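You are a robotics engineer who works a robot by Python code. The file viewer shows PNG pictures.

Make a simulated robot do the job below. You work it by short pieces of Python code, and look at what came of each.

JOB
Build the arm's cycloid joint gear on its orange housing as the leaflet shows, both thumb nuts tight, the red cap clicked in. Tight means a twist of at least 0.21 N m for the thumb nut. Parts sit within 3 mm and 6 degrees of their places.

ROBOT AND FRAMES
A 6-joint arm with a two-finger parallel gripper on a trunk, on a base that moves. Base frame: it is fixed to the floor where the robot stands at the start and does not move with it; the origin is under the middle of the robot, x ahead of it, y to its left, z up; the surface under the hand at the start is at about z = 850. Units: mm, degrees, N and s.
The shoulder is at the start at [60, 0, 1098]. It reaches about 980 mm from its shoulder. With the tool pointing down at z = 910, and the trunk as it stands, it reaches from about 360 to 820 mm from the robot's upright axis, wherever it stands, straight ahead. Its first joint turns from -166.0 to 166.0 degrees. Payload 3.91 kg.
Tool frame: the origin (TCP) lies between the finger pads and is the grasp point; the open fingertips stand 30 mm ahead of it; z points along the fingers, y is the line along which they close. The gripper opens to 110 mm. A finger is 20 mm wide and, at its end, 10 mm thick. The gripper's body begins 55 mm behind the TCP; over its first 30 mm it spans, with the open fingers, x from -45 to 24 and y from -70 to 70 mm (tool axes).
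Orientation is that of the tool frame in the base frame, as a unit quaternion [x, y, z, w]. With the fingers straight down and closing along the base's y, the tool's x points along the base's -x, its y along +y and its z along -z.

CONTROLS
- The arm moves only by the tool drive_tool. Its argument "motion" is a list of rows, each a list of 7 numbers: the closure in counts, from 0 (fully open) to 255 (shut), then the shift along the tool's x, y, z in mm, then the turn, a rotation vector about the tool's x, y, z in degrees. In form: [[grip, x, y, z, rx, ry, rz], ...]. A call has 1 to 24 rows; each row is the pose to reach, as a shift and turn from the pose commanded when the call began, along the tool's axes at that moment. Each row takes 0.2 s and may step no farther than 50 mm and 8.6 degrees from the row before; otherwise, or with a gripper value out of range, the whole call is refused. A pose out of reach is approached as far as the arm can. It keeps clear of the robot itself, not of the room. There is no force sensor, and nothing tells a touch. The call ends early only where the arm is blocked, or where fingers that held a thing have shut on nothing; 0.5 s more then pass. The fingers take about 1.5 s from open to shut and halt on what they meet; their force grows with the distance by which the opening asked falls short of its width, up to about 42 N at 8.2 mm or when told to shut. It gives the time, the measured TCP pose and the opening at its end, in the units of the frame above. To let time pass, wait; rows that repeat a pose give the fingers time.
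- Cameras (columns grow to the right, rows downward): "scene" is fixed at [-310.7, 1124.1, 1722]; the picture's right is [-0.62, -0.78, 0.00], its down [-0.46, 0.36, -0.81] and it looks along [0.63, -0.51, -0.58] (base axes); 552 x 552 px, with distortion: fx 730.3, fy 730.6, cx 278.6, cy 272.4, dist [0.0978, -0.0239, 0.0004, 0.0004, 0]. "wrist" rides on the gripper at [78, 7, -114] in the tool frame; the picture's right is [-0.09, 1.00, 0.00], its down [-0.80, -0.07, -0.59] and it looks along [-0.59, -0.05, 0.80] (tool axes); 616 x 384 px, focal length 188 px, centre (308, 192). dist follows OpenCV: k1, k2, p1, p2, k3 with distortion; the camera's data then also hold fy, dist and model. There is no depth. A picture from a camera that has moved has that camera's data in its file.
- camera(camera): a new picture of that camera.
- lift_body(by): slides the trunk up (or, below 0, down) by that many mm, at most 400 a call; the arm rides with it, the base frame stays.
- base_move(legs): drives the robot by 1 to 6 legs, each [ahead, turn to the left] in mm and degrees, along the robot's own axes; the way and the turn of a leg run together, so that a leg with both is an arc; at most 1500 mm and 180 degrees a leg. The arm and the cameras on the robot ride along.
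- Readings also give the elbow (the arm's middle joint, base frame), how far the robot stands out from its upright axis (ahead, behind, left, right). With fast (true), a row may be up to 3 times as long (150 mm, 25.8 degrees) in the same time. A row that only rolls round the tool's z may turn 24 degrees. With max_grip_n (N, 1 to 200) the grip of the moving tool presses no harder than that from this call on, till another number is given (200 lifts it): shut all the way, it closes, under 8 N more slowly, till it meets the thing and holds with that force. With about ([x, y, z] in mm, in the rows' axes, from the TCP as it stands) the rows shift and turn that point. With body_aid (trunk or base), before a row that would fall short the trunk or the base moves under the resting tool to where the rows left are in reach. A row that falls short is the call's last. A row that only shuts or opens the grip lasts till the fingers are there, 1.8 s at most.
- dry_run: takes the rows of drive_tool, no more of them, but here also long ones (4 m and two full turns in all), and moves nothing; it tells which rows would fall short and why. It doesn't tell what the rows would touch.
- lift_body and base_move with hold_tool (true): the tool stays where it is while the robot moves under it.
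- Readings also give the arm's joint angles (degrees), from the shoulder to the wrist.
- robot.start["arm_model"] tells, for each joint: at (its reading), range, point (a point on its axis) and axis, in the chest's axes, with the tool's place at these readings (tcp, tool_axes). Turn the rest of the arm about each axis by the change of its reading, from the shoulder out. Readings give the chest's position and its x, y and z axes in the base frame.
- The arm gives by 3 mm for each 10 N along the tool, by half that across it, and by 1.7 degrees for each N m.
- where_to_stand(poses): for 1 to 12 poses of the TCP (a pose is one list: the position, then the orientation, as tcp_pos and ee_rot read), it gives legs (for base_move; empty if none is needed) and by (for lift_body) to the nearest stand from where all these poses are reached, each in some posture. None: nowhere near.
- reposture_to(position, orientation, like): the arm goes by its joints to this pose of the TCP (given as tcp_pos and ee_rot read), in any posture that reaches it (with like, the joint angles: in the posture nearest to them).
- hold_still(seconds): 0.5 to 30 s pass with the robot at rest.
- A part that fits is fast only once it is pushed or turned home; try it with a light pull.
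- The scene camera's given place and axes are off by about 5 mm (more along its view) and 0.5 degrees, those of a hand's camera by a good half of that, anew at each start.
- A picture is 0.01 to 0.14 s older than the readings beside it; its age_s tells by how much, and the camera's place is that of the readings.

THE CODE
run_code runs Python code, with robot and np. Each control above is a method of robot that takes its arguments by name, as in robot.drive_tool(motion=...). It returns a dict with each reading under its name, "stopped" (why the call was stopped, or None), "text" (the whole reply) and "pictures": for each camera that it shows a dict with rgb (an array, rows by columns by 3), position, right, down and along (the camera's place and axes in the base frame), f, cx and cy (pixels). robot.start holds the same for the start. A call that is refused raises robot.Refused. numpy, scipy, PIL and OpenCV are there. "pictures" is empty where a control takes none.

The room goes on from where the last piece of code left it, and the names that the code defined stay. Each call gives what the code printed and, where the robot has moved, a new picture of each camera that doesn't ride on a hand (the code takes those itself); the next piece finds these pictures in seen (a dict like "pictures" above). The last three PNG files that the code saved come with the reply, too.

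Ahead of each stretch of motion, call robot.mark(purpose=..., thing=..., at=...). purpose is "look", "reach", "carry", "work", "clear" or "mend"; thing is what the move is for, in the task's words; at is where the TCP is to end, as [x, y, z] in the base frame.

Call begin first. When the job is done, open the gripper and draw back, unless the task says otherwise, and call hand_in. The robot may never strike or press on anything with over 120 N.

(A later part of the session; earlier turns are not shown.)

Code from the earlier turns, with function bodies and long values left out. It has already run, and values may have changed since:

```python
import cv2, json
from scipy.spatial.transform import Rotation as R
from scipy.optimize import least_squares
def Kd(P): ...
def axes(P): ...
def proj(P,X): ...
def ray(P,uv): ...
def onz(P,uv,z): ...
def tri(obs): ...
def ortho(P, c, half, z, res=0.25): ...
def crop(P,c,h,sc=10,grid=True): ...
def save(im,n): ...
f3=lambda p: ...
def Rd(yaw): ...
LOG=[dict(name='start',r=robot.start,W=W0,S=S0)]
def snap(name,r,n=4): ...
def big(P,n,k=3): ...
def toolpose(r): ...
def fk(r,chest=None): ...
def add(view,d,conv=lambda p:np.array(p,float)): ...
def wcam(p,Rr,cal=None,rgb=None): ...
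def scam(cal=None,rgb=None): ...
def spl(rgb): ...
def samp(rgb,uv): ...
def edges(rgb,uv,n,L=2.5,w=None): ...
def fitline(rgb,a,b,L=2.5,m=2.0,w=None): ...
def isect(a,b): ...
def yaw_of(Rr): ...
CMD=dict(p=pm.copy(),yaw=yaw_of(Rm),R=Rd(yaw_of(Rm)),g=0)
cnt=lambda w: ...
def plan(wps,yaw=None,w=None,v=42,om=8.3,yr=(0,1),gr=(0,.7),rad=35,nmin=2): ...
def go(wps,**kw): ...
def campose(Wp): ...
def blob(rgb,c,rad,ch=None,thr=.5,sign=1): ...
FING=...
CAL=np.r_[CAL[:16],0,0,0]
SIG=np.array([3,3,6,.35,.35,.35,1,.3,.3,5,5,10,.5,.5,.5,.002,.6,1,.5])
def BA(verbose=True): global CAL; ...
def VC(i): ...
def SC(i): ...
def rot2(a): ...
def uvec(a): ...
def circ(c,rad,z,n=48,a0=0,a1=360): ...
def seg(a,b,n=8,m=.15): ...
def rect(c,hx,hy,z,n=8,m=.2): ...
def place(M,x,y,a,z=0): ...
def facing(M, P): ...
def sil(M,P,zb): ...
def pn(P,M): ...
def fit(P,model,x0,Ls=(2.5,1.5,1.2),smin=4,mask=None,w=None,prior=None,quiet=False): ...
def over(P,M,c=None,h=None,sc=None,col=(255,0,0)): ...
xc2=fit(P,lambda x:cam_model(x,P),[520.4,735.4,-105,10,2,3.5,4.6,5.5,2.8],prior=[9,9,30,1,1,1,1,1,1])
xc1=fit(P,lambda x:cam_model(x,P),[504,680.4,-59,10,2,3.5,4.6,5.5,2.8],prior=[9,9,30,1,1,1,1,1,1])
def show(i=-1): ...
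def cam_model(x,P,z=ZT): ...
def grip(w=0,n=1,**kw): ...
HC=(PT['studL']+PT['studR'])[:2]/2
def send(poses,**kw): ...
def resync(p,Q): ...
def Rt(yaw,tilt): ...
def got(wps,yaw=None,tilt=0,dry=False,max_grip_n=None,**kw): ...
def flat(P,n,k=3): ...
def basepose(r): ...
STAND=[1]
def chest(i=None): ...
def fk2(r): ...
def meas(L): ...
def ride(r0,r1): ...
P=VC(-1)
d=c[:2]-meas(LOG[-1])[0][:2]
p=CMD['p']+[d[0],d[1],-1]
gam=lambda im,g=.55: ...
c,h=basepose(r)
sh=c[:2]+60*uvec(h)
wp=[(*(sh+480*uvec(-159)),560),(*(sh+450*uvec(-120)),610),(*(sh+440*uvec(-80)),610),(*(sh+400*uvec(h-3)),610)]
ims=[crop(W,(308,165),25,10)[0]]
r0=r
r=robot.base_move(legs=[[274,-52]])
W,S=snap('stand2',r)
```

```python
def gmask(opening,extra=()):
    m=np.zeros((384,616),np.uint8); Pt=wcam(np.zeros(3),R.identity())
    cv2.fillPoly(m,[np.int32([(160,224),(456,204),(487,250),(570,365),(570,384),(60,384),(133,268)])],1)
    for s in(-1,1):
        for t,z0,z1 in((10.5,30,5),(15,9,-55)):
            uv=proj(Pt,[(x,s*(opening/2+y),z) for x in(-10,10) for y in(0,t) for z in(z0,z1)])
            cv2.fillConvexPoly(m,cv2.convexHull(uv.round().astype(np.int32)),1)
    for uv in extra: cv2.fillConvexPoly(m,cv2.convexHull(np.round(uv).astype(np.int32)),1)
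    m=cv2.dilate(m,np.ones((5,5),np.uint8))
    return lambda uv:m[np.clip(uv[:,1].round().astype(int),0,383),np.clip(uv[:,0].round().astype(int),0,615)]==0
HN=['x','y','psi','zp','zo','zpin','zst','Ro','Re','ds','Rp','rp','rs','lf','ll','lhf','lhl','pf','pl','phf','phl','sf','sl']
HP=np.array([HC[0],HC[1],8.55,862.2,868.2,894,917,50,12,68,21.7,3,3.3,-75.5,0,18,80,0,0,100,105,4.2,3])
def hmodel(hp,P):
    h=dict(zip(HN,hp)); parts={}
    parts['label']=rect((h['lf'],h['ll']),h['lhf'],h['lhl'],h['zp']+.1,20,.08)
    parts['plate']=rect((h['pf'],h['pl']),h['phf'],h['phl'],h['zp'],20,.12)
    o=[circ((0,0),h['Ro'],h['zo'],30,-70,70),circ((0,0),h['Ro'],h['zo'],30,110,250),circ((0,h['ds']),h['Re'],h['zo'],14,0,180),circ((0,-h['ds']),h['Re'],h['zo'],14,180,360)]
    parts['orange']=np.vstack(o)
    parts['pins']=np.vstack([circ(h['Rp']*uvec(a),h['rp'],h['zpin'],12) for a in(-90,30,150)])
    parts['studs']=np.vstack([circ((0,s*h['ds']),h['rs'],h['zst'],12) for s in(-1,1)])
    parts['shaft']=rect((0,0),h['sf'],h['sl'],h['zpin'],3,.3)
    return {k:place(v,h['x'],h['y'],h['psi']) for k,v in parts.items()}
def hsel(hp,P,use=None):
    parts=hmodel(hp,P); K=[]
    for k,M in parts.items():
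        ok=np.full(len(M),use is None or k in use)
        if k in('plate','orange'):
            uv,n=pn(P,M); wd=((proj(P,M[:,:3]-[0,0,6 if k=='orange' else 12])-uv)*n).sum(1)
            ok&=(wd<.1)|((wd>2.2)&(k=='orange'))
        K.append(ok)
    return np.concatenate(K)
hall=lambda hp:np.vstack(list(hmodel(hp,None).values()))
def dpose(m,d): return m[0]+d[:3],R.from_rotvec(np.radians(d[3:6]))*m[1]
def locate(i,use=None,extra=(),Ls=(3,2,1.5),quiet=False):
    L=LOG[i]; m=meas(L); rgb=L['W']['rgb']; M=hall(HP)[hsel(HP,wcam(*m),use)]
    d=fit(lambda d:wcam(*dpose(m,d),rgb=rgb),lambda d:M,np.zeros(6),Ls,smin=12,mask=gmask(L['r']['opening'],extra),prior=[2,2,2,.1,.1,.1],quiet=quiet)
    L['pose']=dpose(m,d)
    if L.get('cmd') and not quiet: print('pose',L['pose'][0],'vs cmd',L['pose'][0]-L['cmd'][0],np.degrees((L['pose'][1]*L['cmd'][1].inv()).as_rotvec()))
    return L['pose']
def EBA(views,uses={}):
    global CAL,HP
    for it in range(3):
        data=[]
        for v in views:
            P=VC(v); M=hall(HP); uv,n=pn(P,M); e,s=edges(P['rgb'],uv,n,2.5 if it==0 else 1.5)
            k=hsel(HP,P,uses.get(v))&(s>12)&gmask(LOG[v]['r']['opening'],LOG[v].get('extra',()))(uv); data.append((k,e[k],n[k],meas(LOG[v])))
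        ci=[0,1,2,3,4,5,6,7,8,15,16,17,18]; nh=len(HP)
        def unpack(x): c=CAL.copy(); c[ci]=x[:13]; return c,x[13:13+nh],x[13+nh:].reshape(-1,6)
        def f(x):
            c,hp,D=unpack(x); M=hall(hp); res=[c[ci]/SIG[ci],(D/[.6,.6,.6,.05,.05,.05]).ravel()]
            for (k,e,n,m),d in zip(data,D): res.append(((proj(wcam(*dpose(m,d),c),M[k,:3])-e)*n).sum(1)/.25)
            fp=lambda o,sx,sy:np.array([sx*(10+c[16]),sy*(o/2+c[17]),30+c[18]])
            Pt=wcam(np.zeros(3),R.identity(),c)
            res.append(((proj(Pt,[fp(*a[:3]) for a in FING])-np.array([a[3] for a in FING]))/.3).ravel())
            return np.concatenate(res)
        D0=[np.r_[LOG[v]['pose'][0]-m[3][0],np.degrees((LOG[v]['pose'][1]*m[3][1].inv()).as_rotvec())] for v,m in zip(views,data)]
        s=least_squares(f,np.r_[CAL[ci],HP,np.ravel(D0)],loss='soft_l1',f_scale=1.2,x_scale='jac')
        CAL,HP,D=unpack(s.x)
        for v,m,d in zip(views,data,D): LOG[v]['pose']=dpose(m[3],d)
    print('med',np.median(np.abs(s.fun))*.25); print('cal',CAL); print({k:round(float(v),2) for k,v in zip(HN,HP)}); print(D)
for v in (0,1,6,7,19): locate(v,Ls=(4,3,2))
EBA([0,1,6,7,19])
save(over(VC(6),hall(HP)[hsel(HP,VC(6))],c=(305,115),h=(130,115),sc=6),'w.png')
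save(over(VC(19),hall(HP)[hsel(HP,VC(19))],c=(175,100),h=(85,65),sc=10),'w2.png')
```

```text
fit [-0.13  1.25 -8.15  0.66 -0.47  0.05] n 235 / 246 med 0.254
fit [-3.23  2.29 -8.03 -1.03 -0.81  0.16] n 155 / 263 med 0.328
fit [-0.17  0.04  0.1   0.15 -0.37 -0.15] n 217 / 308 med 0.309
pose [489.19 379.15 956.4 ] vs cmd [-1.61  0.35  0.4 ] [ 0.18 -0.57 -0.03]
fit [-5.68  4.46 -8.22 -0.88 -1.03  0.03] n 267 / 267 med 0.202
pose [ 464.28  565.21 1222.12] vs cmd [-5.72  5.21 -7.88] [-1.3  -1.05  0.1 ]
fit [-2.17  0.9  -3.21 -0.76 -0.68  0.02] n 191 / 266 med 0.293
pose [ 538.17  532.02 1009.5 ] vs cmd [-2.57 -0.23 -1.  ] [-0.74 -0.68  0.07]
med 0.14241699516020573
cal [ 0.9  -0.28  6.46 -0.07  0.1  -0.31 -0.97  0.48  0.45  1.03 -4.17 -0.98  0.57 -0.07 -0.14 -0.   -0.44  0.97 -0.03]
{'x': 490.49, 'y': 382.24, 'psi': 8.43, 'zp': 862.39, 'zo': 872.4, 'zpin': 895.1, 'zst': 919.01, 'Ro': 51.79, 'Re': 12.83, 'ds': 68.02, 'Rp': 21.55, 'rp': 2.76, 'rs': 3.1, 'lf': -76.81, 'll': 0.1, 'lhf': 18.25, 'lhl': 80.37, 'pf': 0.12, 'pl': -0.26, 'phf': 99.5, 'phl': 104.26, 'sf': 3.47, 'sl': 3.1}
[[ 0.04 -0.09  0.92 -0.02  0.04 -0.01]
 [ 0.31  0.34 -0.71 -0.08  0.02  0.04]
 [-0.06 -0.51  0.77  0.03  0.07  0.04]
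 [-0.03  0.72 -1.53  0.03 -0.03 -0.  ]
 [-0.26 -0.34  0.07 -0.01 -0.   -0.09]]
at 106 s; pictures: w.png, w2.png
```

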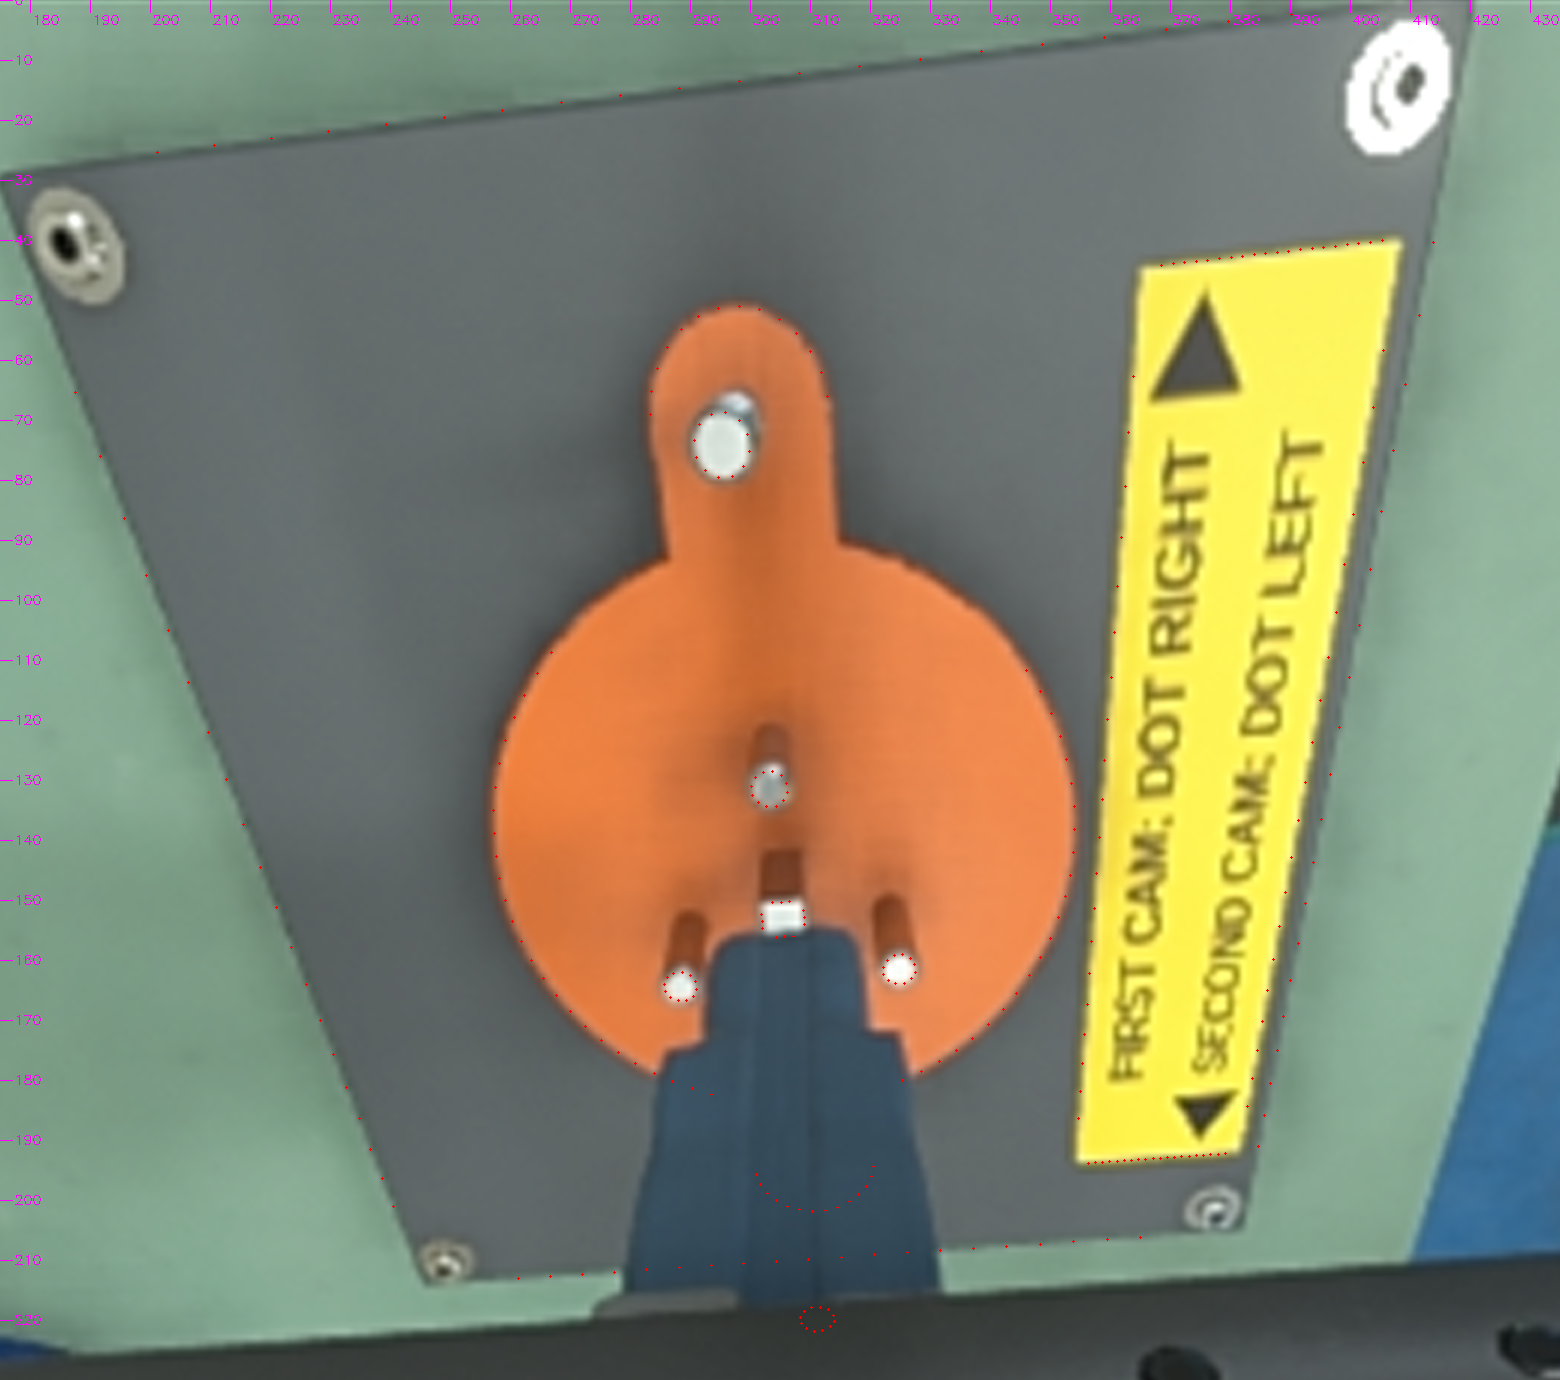

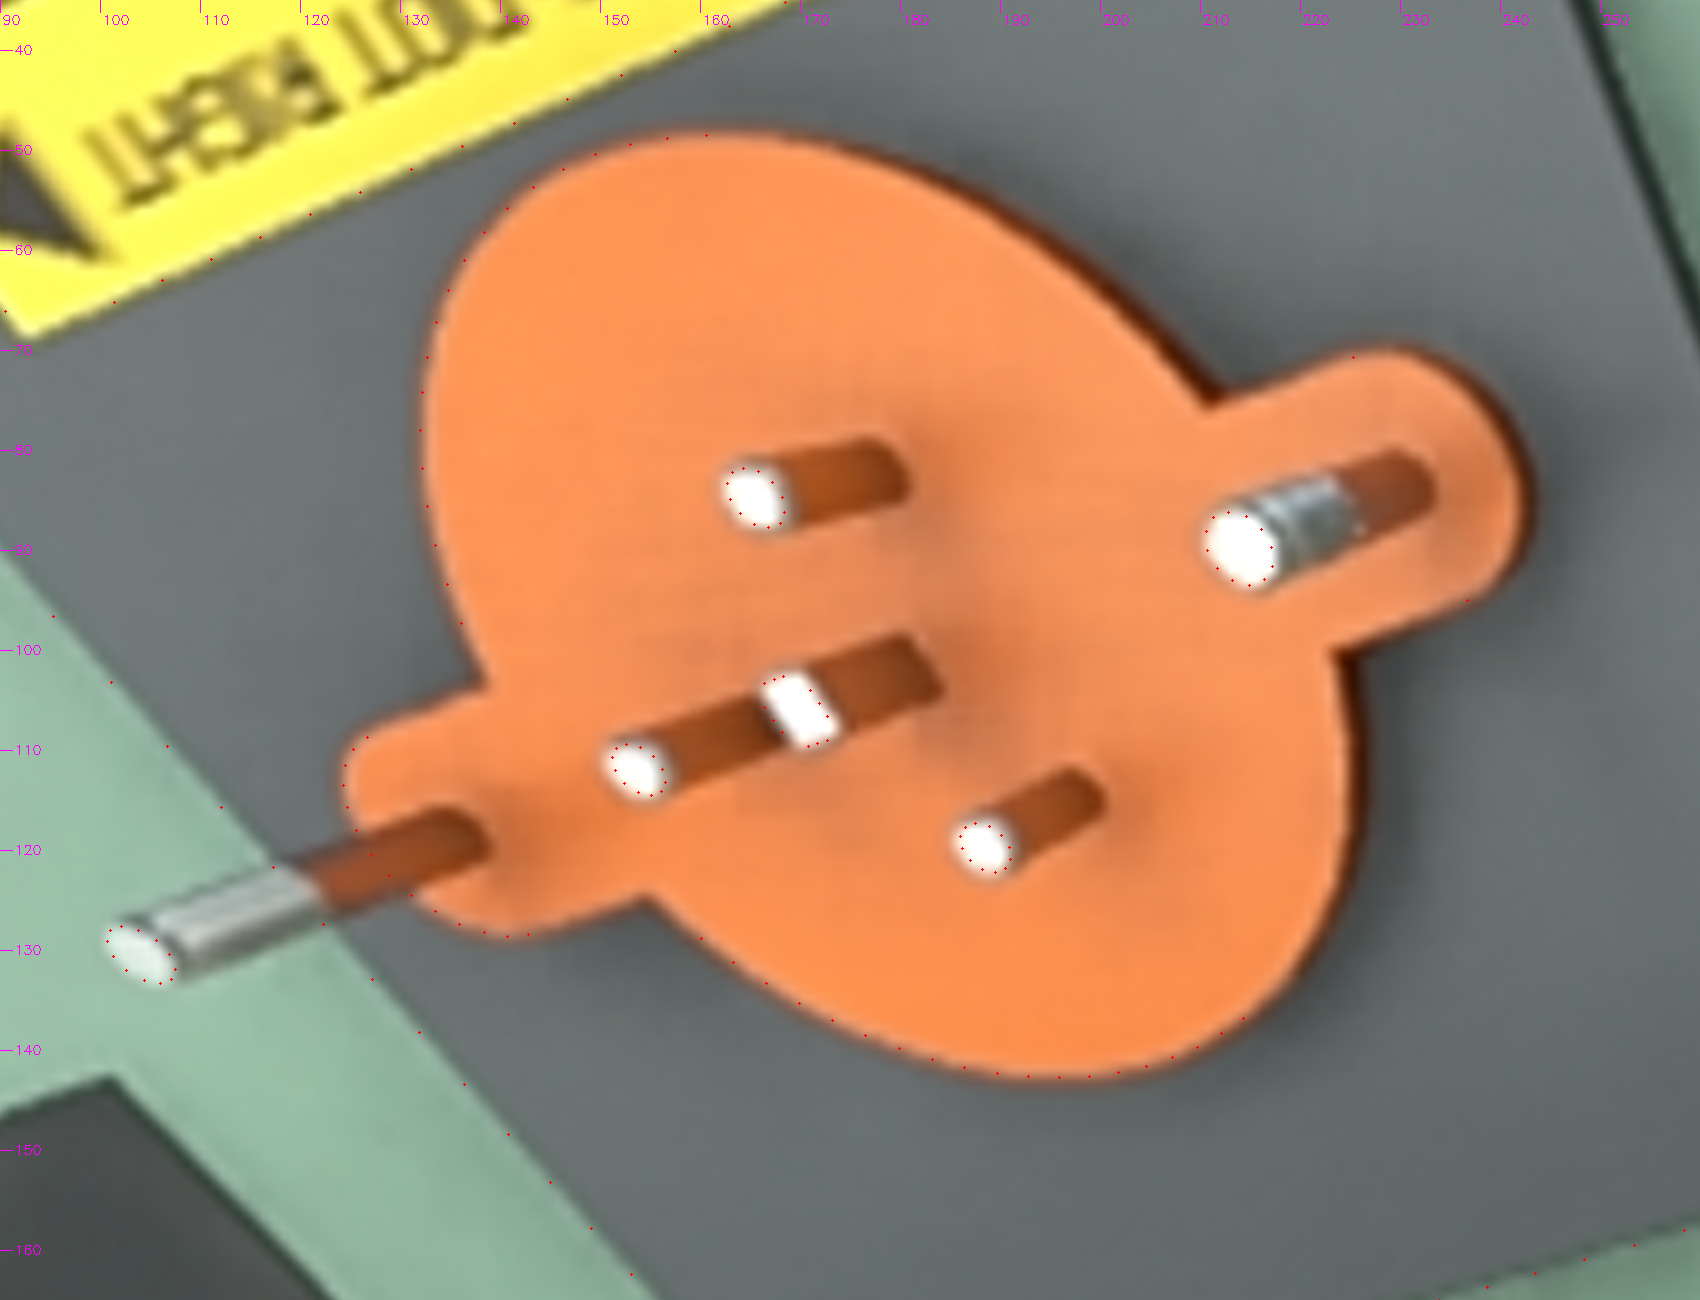

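```python
BIAS=[0.]
def contrast(rgb,e,n):
    a=samp(rgb,e+1.3*n); b=samp(rgb,e-1.3*n); w=(a-b)**2
    return ((a-b)/(np.abs(a+b)+10)*w).sum(1)/(w.sum(1)+1e-6)
_edges=edges
def edges(rgb,uv,n,L=2.5,w=None):
    e,s=_edges(rgb,uv,n,L,w); return e+BIAS[0]*contrast(rgb,e,n)[:,None]*n,s
def hmodel(hp,P=None):
    h=dict(zip(HN,hp)); parts={}
    parts['label']=rect((h['lf'],h['ll']),h['lhf'],h['lhl'],h['zp']+.3,20,.08)
    parts['plate']=rect((h['pf'],h['pl']),h['phf'],h['phl'],h['zp'],20,.12)
    o=[circ((0,0),h['Ro'],h['zo'],30,-70,70),circ((0,0),h['Ro'],h['zo'],30,110,250),circ((0,h['ds']),h['Re'],h['zo'],14,0,180),circ((0,-h['ds']),h['Re'],h['zo'],14,180,360)]
    parts['orange']=np.vstack(o)
    parts['orangeB']=np.vstack(o); parts['orangeB'][:,2]=h['zp']
    parts['pins']=np.vstack([circ(h['Rp']*uvec(a),h['rp'],h['zpin'],12) for a in(-90,30,150)])
    parts['pinsB']=np.vstack([circ(h['Rp']*uvec(a),h['rp']+.1,h['zo'],12) for a in(-90,30,150)])
    parts['studs']=np.vstack([circ((0,s*h['ds']),h['rs'],h['zst'],12) for s in(-1,1)])
    parts['shaft']=rect((0,0),h['sf'],h['sl'],h['zsh'],3,.3)
    return {k:place(v,h['x'],h['y'],h['psi']) for k,v in parts.items()}
def hsel(hp,P,use=None):
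    K=[]
    for k,M in hmodel(hp).items():
        ok=np.full(len(M),use is None or k in use)
        if k in('plate','orange'):
            uv,n=pn(P,M); wd=((proj(P,M[:,:3]-[0,0,8 if k=='orange' else 12])-uv)*n).sum(1)
            ok&=~facing(M,P)|((np.abs(wd)>2.5)&(k=='orange'))
        if k in('orangeB','pinsB'):
            uv,n=pn(P,M); wd=((proj(P,M[:,:3]+[0,0,8])-uv)*n).sum(1); ok&=facing(M,P)&(np.abs(wd)>(2.5 if k=='orangeB' else 1.5))
        K.append(ok)
    return np.concatenate(K)
HN.append('zsh'); HP=np.r_[HP,894.]
def EBA(views,uses={},its=3):
    global CAL,HP
    for it in range(its):
        data=[]
        for v in views:
            P=VC(v); M=hall(HP); uv,n=pn(P,M); e,s=_edges(P['rgb'],uv,n,2.2 if it==0 else 1.5)
            k=hsel(HP,P,uses.get(v))&(s>12)&gmask(LOG[v]['r']['opening'],LOG[v].get('extra',()))(uv); data.append((k,e[k],n[k],meas(LOG[v]),contrast(P['rgb'],e[k],n[k])))
        ci=[0,1,2,3,4,5,6,7,8,15,16,17,18]; nh=len(HP); c0=np.zeros(19); c0[7:9]=.25
        def unpack(x): c=CAL.copy(); c[ci]=x[1:14]; return c,x[14:14+nh],x[14+nh:].reshape(-1,6)
        def f(x):
            c,hp,D=unpack(x); M=hall(hp); res=[(c-c0)[ci]/SIG[ci],(D/[.6,.6,.6,.05,.05,.05]).ravel(),hp[[14,17,18]]/.05]
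            for (k,e,n,m,ct),d in zip(data,D): res.append((((proj(wcam(*dpose(m,d),c),M[k,:3])-e)*n).sum(1)-x[0]*ct)/.25)
            fp=lambda o,sx,sy:np.array([sx*(10+c[16]),sy*(o/2+c[17]),30+c[18]])
            Pt=wcam(np.zeros(3),R.identity(),c)
            res.append(((proj(Pt,[fp(*a[:3]) for a in FING])-np.array([a[3] for a in FING]))/.3).ravel())
            return np.concatenate(res)
        D0=[np.r_[LOG[v]['pose'][0]-m[3][0],np.degrees((LOG[v]['pose'][1]*m[3][1].inv()).as_rotvec())] for v,m in zip(views,data)]
        s=least_squares(f,np.r_[BIAS[0],CAL[ci],HP,np.ravel(D0)],loss='soft_l1',f_scale=1.2,x_scale='jac')
        CAL,HP,D=unpack(s.x); BIAS[0]=s.x[0]
        for v,m,d in zip(views,data,D): LOG[v]['pose']=dpose(m[3],d)
    print('med',np.median(np.abs(s.fun))*.25,'bias',BIAS); print('cal',CAL,CAL[15]); print({k:round(float(v),2) for k,v in zip(HN,HP)}); print(D); print(s.fun[-12:])
SIG[6]=.4
EBA([0,1,6,7,19],its=4)
save(over(VC(19),hall(HP)[hsel(HP,VC(19))],c=(175,100),h=(85,65),sc=10,col=(0,0,255)),'w2.png')
```

```text
med 0.12704451648745707 bias [np.float64(0.4673264795063888)]
cal [ 0.79 -0.06  5.94 -0.1   0.03 -0.32 -0.23  0.66  0.61  1.03 -4.17 -0.98  0.57 -0.07 -0.14 -0.   -0.45  0.95 -0.03] -0.000894683730561783
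{'x': 490.61, 'y': 382.47, 'psi': 8.45, 'zp': 861.74, 'zo': 871.4, 'zpin': 895.18, 'zst': 918.61, 'Ro': 51.75, 'Re': 12.77, 'ds': 67.96, 'Rp': 21.53, 'rp': 2.71, 'rs': 2.97, 'lf': -76.84, 'll': 0.03, 'lhf': 18.07, 'lhl': 80.12, 'pf': 0.1, 'pl': -0.06, 'phf': 99.66, 'phl': 104.49, 'sf': 3.29, 'sl': 2.63, 'zsh': 894.11}
[[ 0.01 -0.09  0.66 -0.02  0.01 -0.01]
 [ 0.27  0.05 -0.59 -0.05  0.    0.03]
 [ 0.03 -0.24  0.57  0.04  0.05  0.05]
 [-0.11  0.86 -0.59  0.02 -0.01 -0.  ]
 [-0.19 -0.31 -0.02 -0.    0.03 -0.1 ]]
[ 0.3   0.13  0.34 -0.35 -0.05  1.12  0.4   0.53 -0.66 -0.5  -0.4  -0.64]
at 106 s; pictures: w2.png
```

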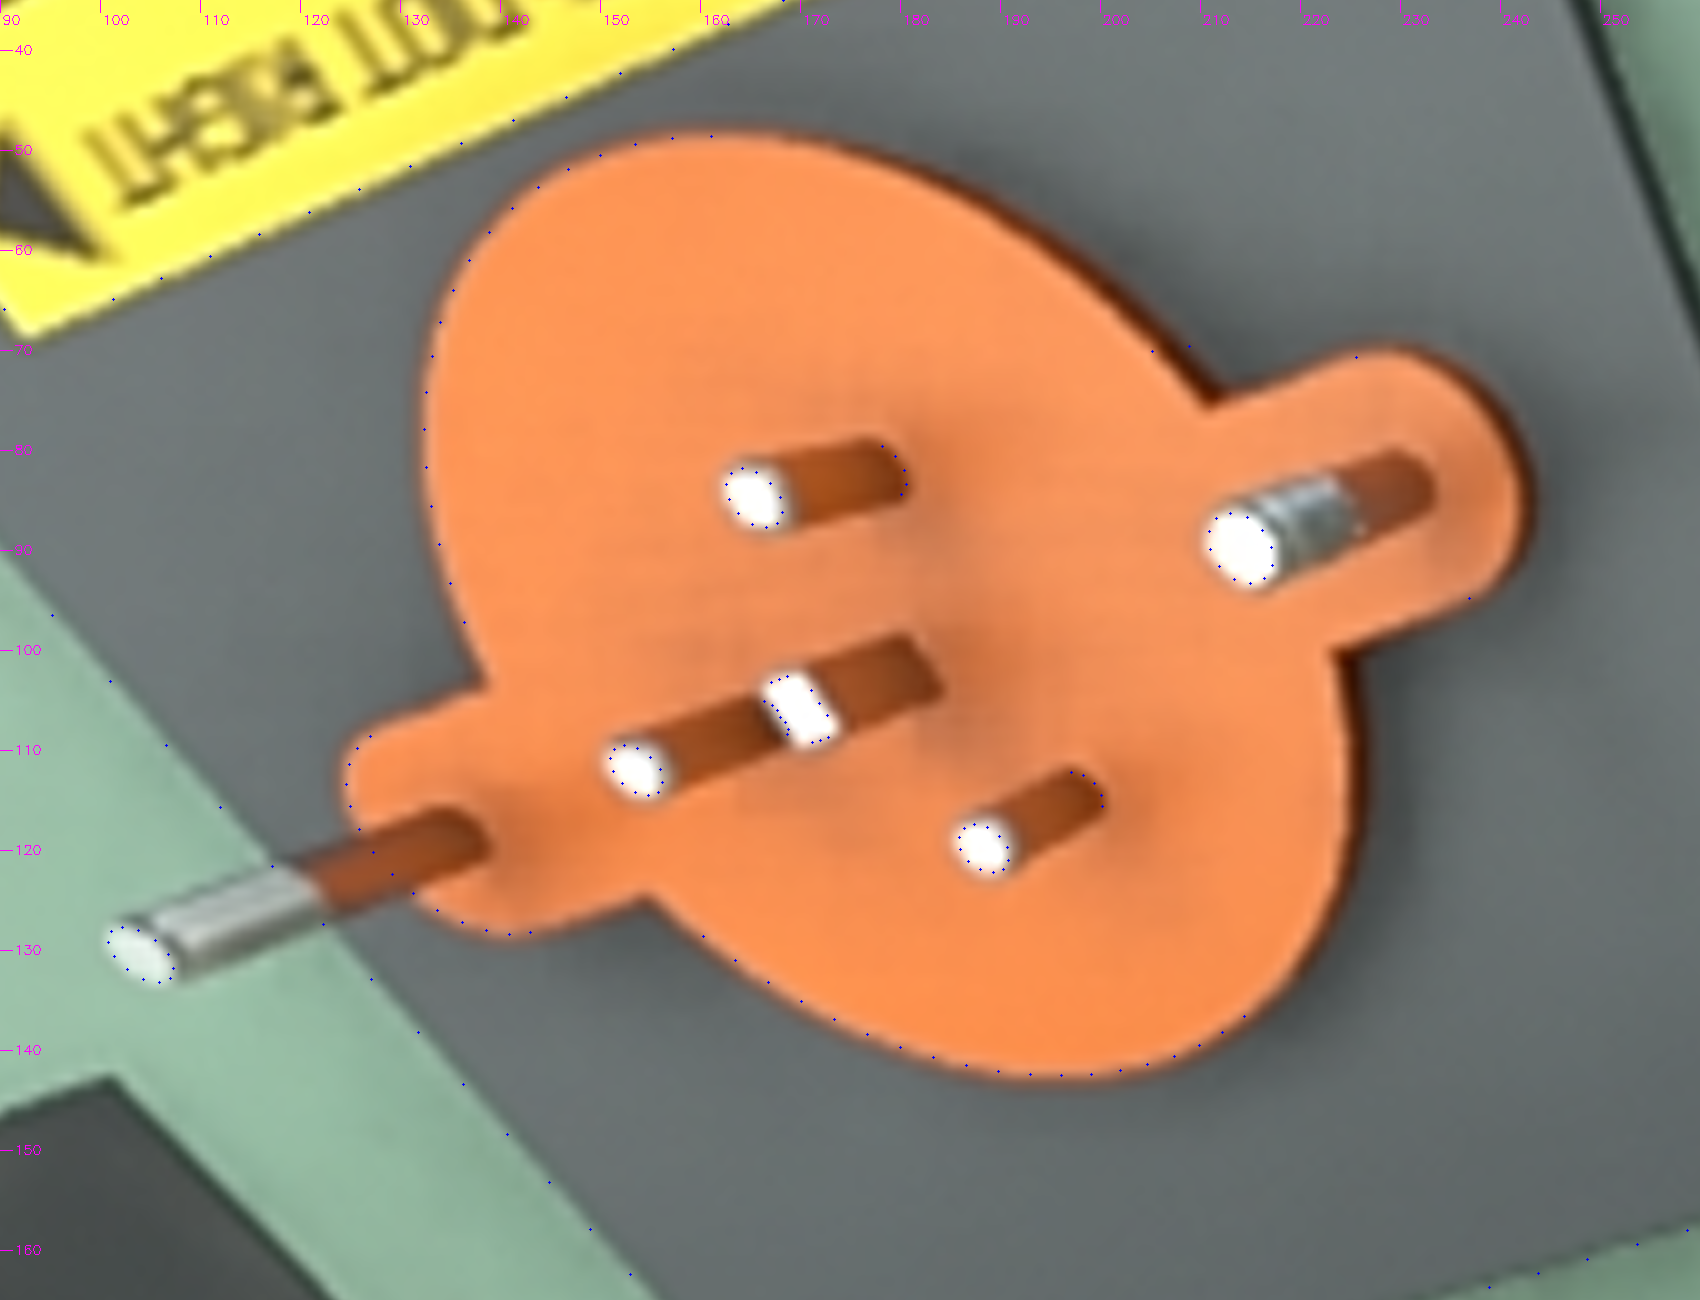

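```python
HC=HP[:2].copy(); PSI=HP[2]; ER=uvec(PSI-90); EF=uvec(PSI); ZT=850.
print(LOG[19]['pose'][0]-CMD['p'],np.degrees((LOG[19]['pose'][1]*CMD['R'].inv()).as_rotvec()))
CMD['p']=CMD['p']+[-.4,-1.2,1.8]
robot.mark(purpose='mend',thing='first cam, lay it flat',at=[505,585,883])
def slow(p0,p1,n,yaw,g): return [(np.array(p0,float)+(np.array(p1,float)-p0)*(1-(1-(i+1)/n)**1.5),yaw,g) for i in range(n)]
ps=plan([(505,585,950),(505,585,892)],yaw=PSI,v=30,yr=(0,.7)); ps+=slow(ps[-1][0],(505,585,882.8),3,PSI,255)
r=send(ps); W,S=snap('rim',r); show(); locate(-1); big(W,'w.png'); save(crop(S,proj(SC(-1),(505,585,865))[0],35,12)[0],'s.png')
```

```text
[-0.59 -1.45  2.18] [ 0.03  0.02 -0.05]
t 108.0 cmd [505.  585.  882.8] 8.45 err [ 0.1  0.9 -0.4] rot err [-0.11 -0.01 -0.19] open 8.9 J [-5.7, 29.1, 0.0, 133.5, -0.2, 17.3, 6.8] stopped None
tcp [ 0.1  0.9 -0.4] cam [-0.47  1.47 -1.77] fk [0.44 0.38 0.5 ]
fit [ 0.08 -0.73  0.91  0.16 -0.2   0.1 ] n 107 / 348 med 0.219
pose [505.09 585.15 883.14] vs cmd [0.09 0.15 0.34] [ 0.12 -0.27 -0.06]
at 108 s; pictures: scene, w.png, s.png
```

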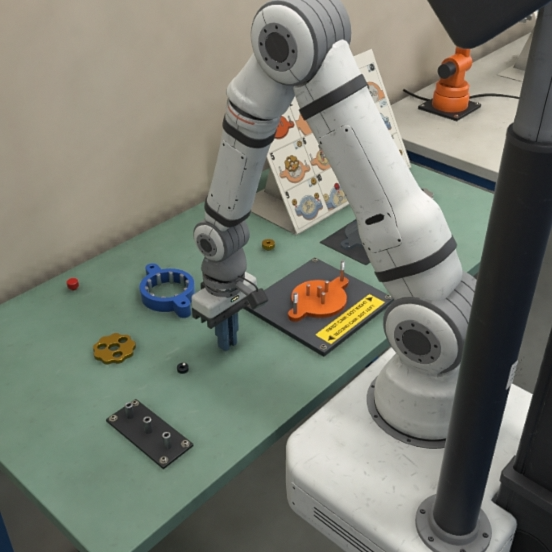

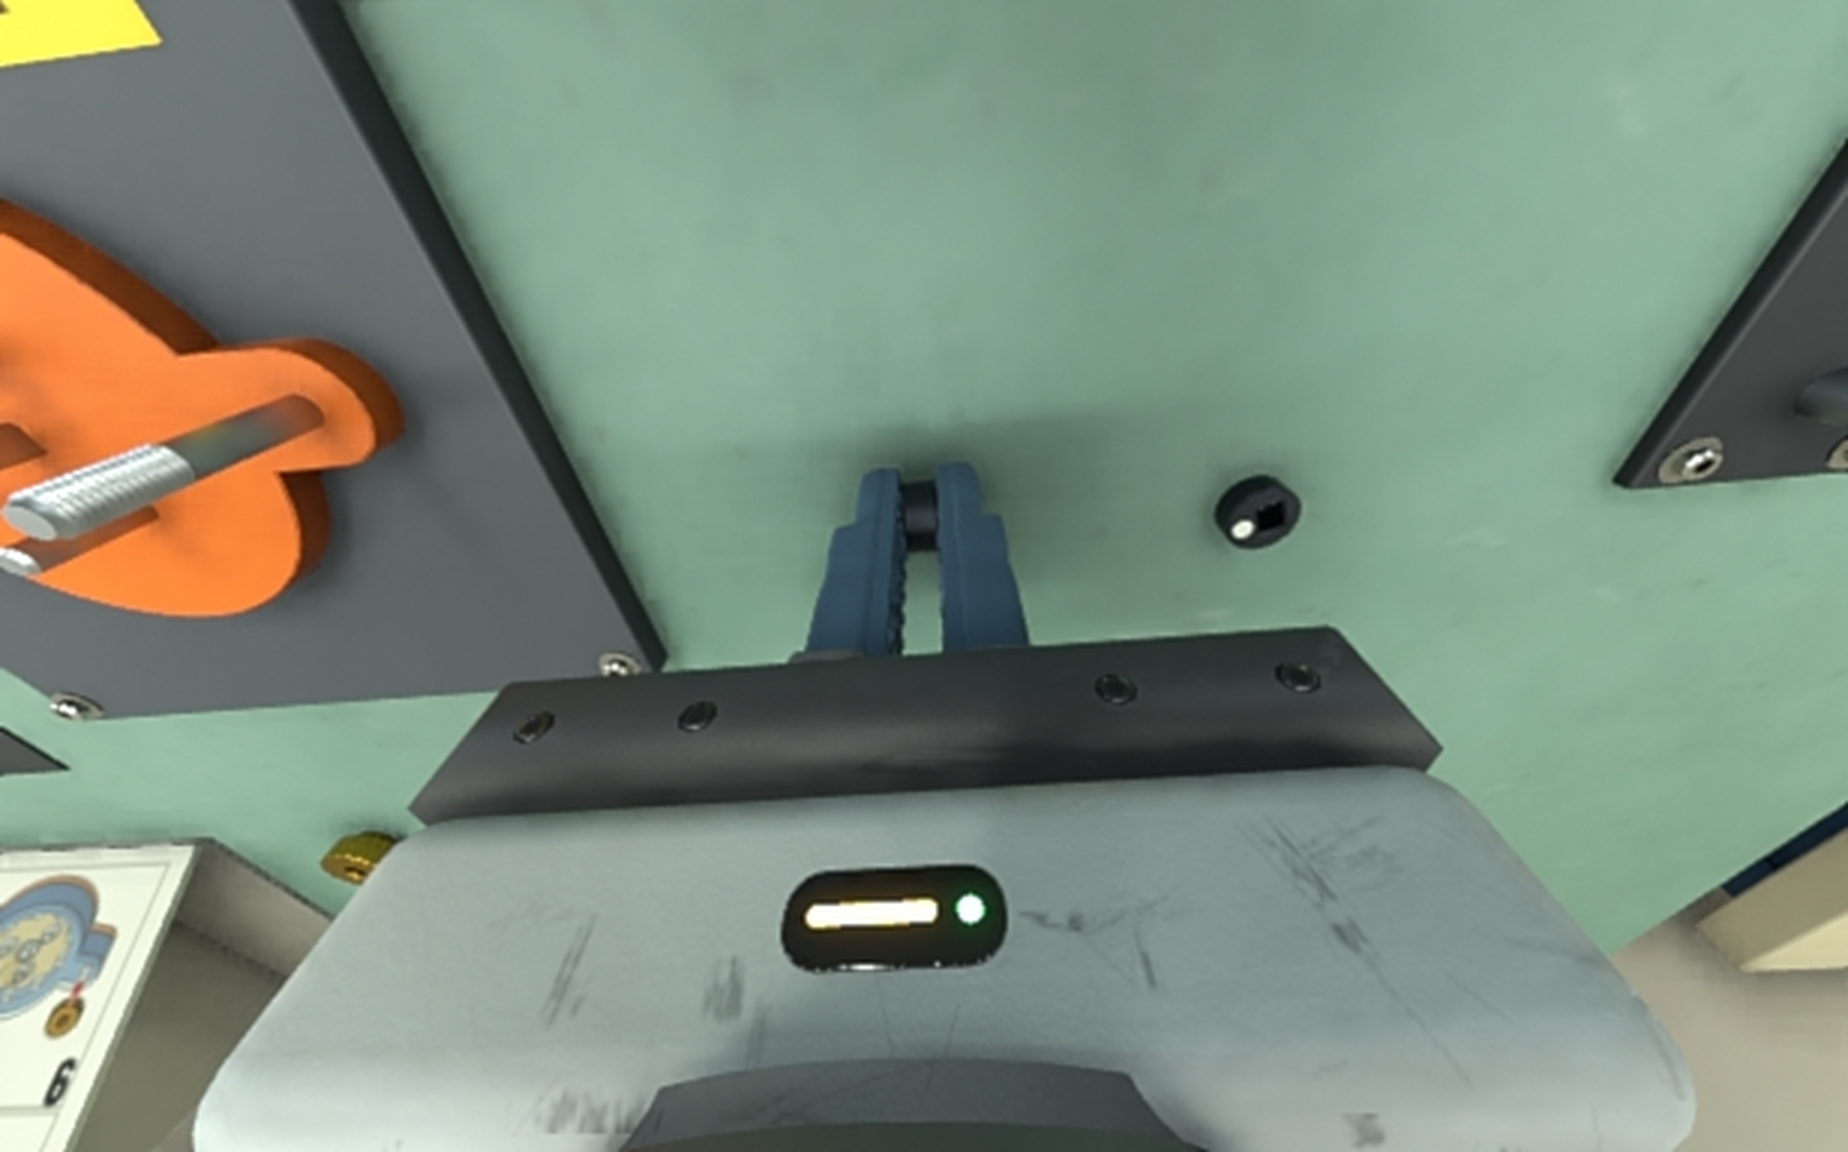

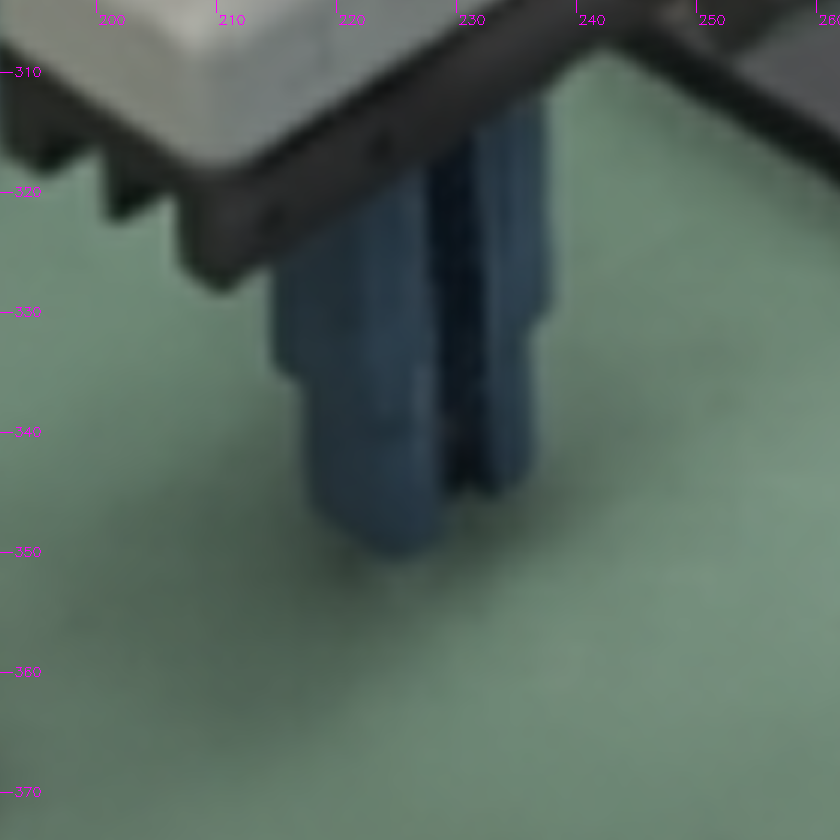

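```python
p=CMD['p'].copy(); EL=np.r_[-ER,0]; Z=np.array([0,0,1.]); g=cnt(32)
ps=[(p,PSI,g),(p+4*Z+2*EL,PSI,g),(p+10*Z+5*EL,PSI,g),(p+12.5*Z+9*EL,PSI,g)]
ps+=[(p+(12.5+.9*i)*Z+(9+2.8*i)*EL,PSI,g) for i in range(1,6)]+[(p+20*Z+24*EL,PSI,cnt(36))]
r=send(ps); W,S=snap('tipped',r); show(); locate(-1); save(crop(W,(308,160),45,10)[0],'w.png')
```

```text
t 111.1 cmd [501.47 608.74 902.8 ] 8.45 err [-0.77  0.16  1.4 ] rot err [-0.23 -0.02 -0.19] open 35.6 J [-9.4, 26.0, 0.0, 133.0, -0.3, 20.8, 10.5] stopped None
tcp [-0.77  0.16  1.4 ] cam [-0.35  1.37  0.7 ] fk [0.17 0.7  2.21]
fit [-0.11 -0.86  0.05  0.1  -0.06  0.1 ] n 133 / 345 med 0.19
pose [501.03 608.57 904.28] vs cmd [-0.44 -0.17  1.48] [ 0.   -0.19 -0.01]
at 111 s; pictures: scene, w.png
```

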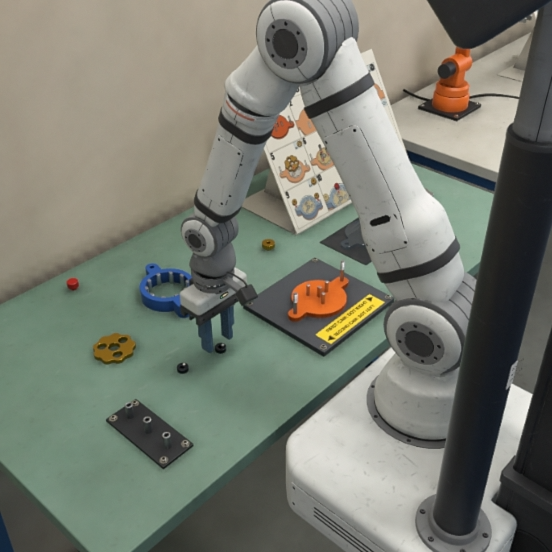

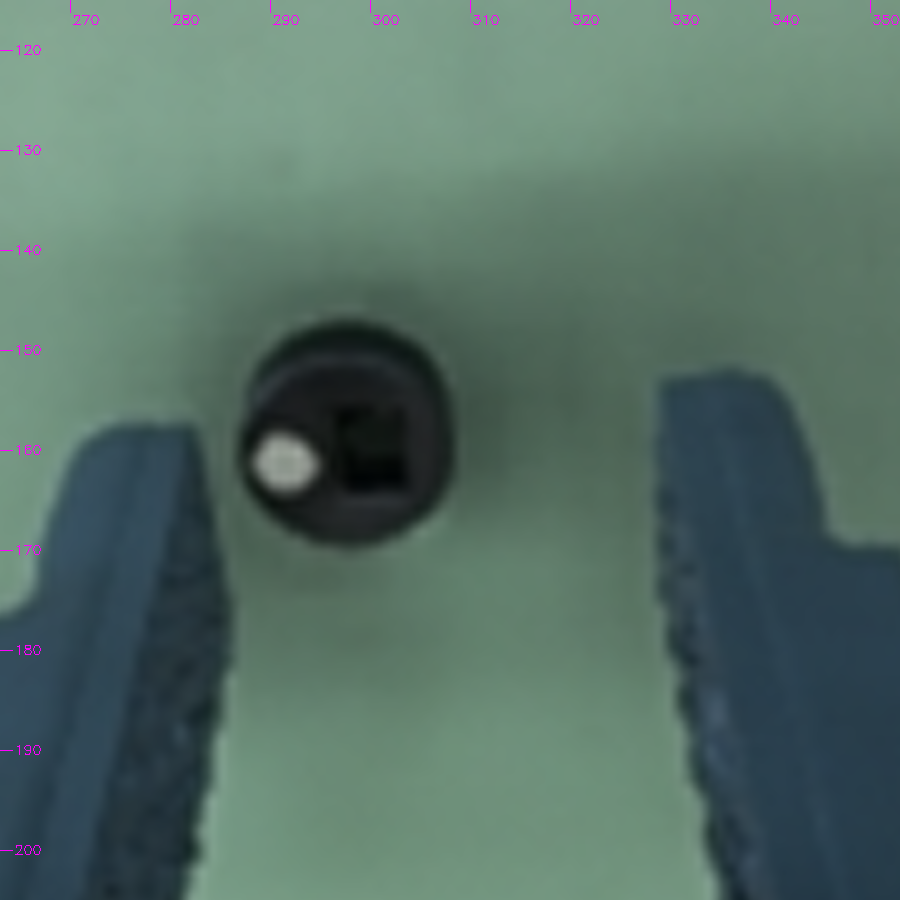

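```python
CH=9.
def cam_model(x,P,z=None,h=None,rad=9.9,hole=False):
    z=ZT if z is None else z; h=CH if h is None else h
    M=place(np.vstack([circ((0,0),rad,z+h,64),circ((5.63,0),2.5,z+h+.2,32)]+([rect((-2,0),3.5,4.7,z+h)[8:]] if hole else [])),*x[:3])
    M[:64]=sil(M[:64],P,z); return M
P=VC(-1); c=onz(P,(298,160.3),859)
xa=fit(P,lambda x:cam_model(x,P),[*c[:2],-81]); fit(P,lambda x:cam_model(x,P,h=x[3],rad=x[4]),[*xa,9,10])
a=over(P,cam_model(xa,P,hole=True),h=20,sc=20)
for v in (19,20,21,2):
    P=VC(v); xb=fit(P,lambda x:cam_model(x,P),xc1[:3]); fit(P,lambda x:cam_model(x,P,h=x[3],rad=x[4]),[*xb,9,10])
P=VC(2); x2=fit(P,lambda x:cam_model(x,P),xc2[:3])
m=meas(LOG[3]); P3=VC(3); M=np.vstack([cam_model(x2,P3),cam_model(xb,P3)])
d=fit(lambda d:wcam(*dpose(m,d),rgb=P3['rgb']),lambda d:M,np.zeros(6),prior=[5,5,5,.05,.05,.05]); print('old grip tcp',dpose(m,d)[0])
save(np.hstack([a,gam(crop(LOG[3]['W'],(308,170),20,20)[0]),gam(crop(LOG[4]['W'],(307,170),20,20)[0])]),'w.png')
```

```text
fit [504.91 600.44 -83.17] n 96 / 96 med 0.141
fit [505.45 600.35 -78.13   7.    10.14] n 96 / 96 med 0.072
fit [504.27 679.17 -58.91] n 96 / 96 med 0.123
fit [504.31 679.41 -57.99   8.29   9.88] n 96 / 96 med 0.067
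fit [504.33 679.61 -61.51] n 96 / 96 med 0.144
fit [504.64 680.11 -55.68   7.78  10.01] n 96 / 96 med 0.056
fit [503.96 679.21 -57.39] n 96 / 96 med 0.156
fit [504.44 679.66 -55.05   7.59  10.01] n 96 / 96 med 0.064
fit [503.95 680.57 -59.57] n 96 / 96 med 0.114
fit [503.82 681.09 -59.44   3.39  10.39] n 96 / 96 med 0.074
fit [ 520.35  735.37 -102.73] n 96 / 96 med 0.103
fit [-0.27  0.22  0.72  0.    0.    0.  ] n 192 / 192 med 0.167
old grip tcp [520.88 732.96 881.63]
at 111 s; pictures: none, as the robot has not moved
```

```python
def cam_model(x,P,z=None,hole=False):
    z=ZT if z is None else z
    M=place(np.vstack([circ((0,0),10,z+7.8,64),circ((5.63,0),2.5,z+9.2,32)]+([rect((-2,0),3.5,4.7,z+9)[8:]] if hole else [])),*x[:3])
    M[:64]=sil(M[:64],P,z); return M
for v in (19,20,21,2):
    P=VC(v); xb=fit(P,lambda x:cam_model(x,P),xc1[:3])
P=VC(-1); xa=fit(P,lambda x:cam_model(x,P),xa)
t=xa[:2]+1.8*uvec(xa[2])
robot.mark(purpose='reach',thing='first cam',at=[*t,880.6])
yw=xa[2]+180
ps=plan([(*t,902),(*t,887)],yaw=yw,w=31,v=10,yr=(0,.75)); ps+=slow(ps[-1][0],(*t,880.2),3,yw,ps[-1][2])
r=send(ps); W,S=snap('cam2down2',r); show(); locate(-1)
P=VC(-1); x=fit(P,lambda x:cam_model(x,P),xa); pp,Q=LOG[-1]['pose']; print('in tool',Q.inv().apply(np.r_[x[:2],ZT]-pp),x[2]+180-yaw_of(Q))
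save(over(P,cam_model(x,P),h=35,sc=12),'a.png')
```

```text
fit [504.39 679.45 -61.4 ] n 96 / 96 med 0.087
fit [504.67 680.   -65.39] n 96 / 96 med 0.089
fit [504.4  679.59 -64.11] n 96 / 96 med 0.089
fit [503.94 680.66 -59.86] n 96 / 96 med 0.106
fit [505.21 600.44 -85.96] n 96 / 96 med 0.097
t 114.5 cmd [505.33 598.65 880.2 ] 94.04 err [-0.13  0.05  1.1 ] rot err [-0.08  0.08 -0.23] open 31.7 J [-7.5, 29.5, 0.0, 132.8, 0.2, 17.8, -77.2] stopped None
tcp [-0.13  0.05  1.1 ] cam [1.78 1.67 0.97] fk [ 0.03 -0.48  2.27]
fit [0. 0. 0. 0. 0. 0.] n 0 / 348 med 0.0
pose [505.83 599.02 881.62] vs cmd [0.5  0.38 1.42] [ 0.    0.09 -0.33]
fit [505.77 601.44 -82.81] n 96 / 96 med 0.155
in tool [-2.42 -0.14 31.62] 3.48034999199794
at 115 s; pictures: scene, a.png
```

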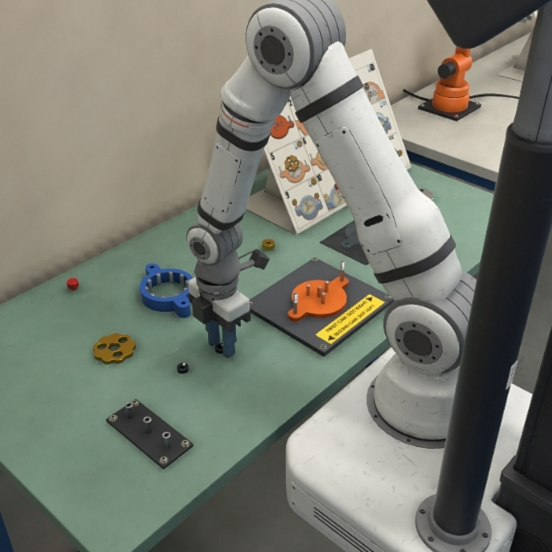

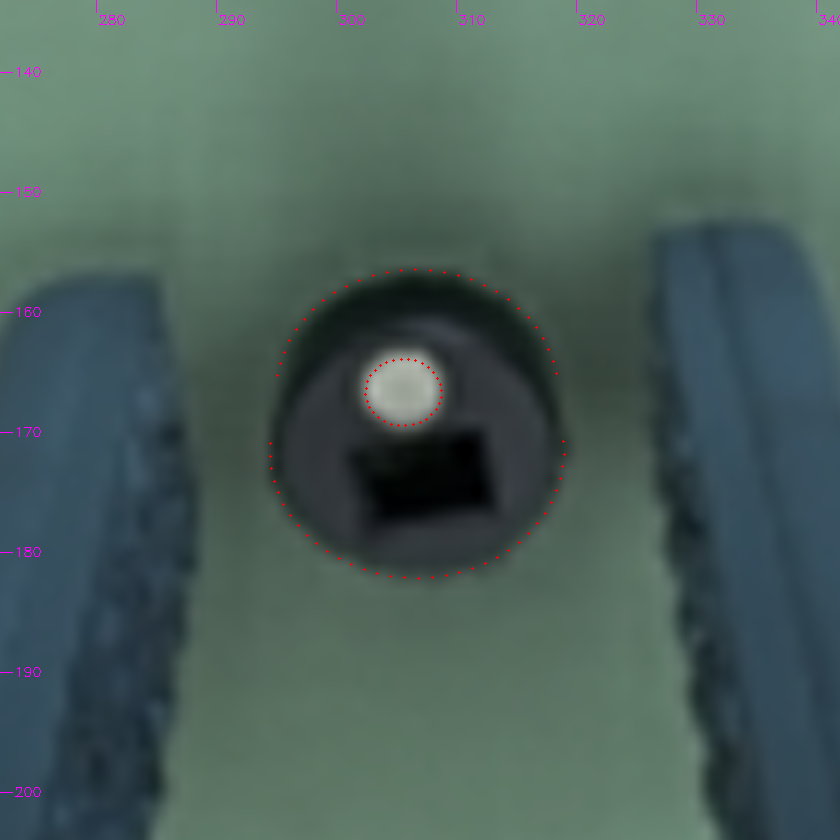

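```python
p=CMD['p']+[0,0,-.5]; yw=CMD['yaw']+3.2
r=send([(p,yw,cnt(27))],max_grip_n=6); W,S=snap('a',r); show(); ims=[crop(W,(307,168),22,9)[0]]
r=grip(0,max_grip_n=6); W,S=snap('b',r); show(); ims.append(crop(W,(307,168),22,9)[0])
r=send(slow(CMD['p'],CMD['p']+[0,0,5],4,yw,255)); W,S=snap('c',r); show(); ims.append(crop(W,(307,168),22,9)[0])
for L in LOG[-4:]: print(blob(L['W']['rgb'],(306,166.5),5))
save(gam(np.hstack(ims),.7),'b.png'); big(W,'w.png')
```

```text
t 115.3 cmd [505.33 598.65 879.7 ] 97.24 err [ 0.07 -0.15  0.6 ] rot err [-0.17  0.15 -0.03] open 28.5 J [-7.5, 29.8, 0.0, 132.8, 0.2, 17.6, -80.7] stopped None
tcp [ 0.07 -0.15  0.6 ] cam [ 0.42  2.04 -0.17] fk [-0.38 -0.61  0.79]
t 116.9 cmd [505.33 598.65 879.7 ] 97.24 err [ 0.37 -0.05  1.1 ] rot err [-0.17  0.15 -0.03] open 19.1 J [-7.6, 29.7, 0.0, 132.7, 0.2, 17.7, -80.7] stopped None
tcp [ 0.37 -0.05  1.1 ] cam [0.32 1.11 0.98] fk [0.37 0.23 1.71]
t 117.9 cmd [505.33 598.65 884.7 ] 97.24 err [-0.43  0.35  0.3 ] rot err [-0.17  0.15 -0.03] open 19.2 J [-7.5, 29.0, 0.0, 132.7, 0.2, 18.4, -80.7] stopped None
tcp [-0.43  0.35  0.3 ] cam [0.31 0.36 0.51] fk [ 0.78 -0.28  1.3 ]
[305.53 166.31]
[305.73 167.26]
[306.13 166.81]
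[306.13 166.79]
at 118 s; pictures: scene, b.png, w.png
```

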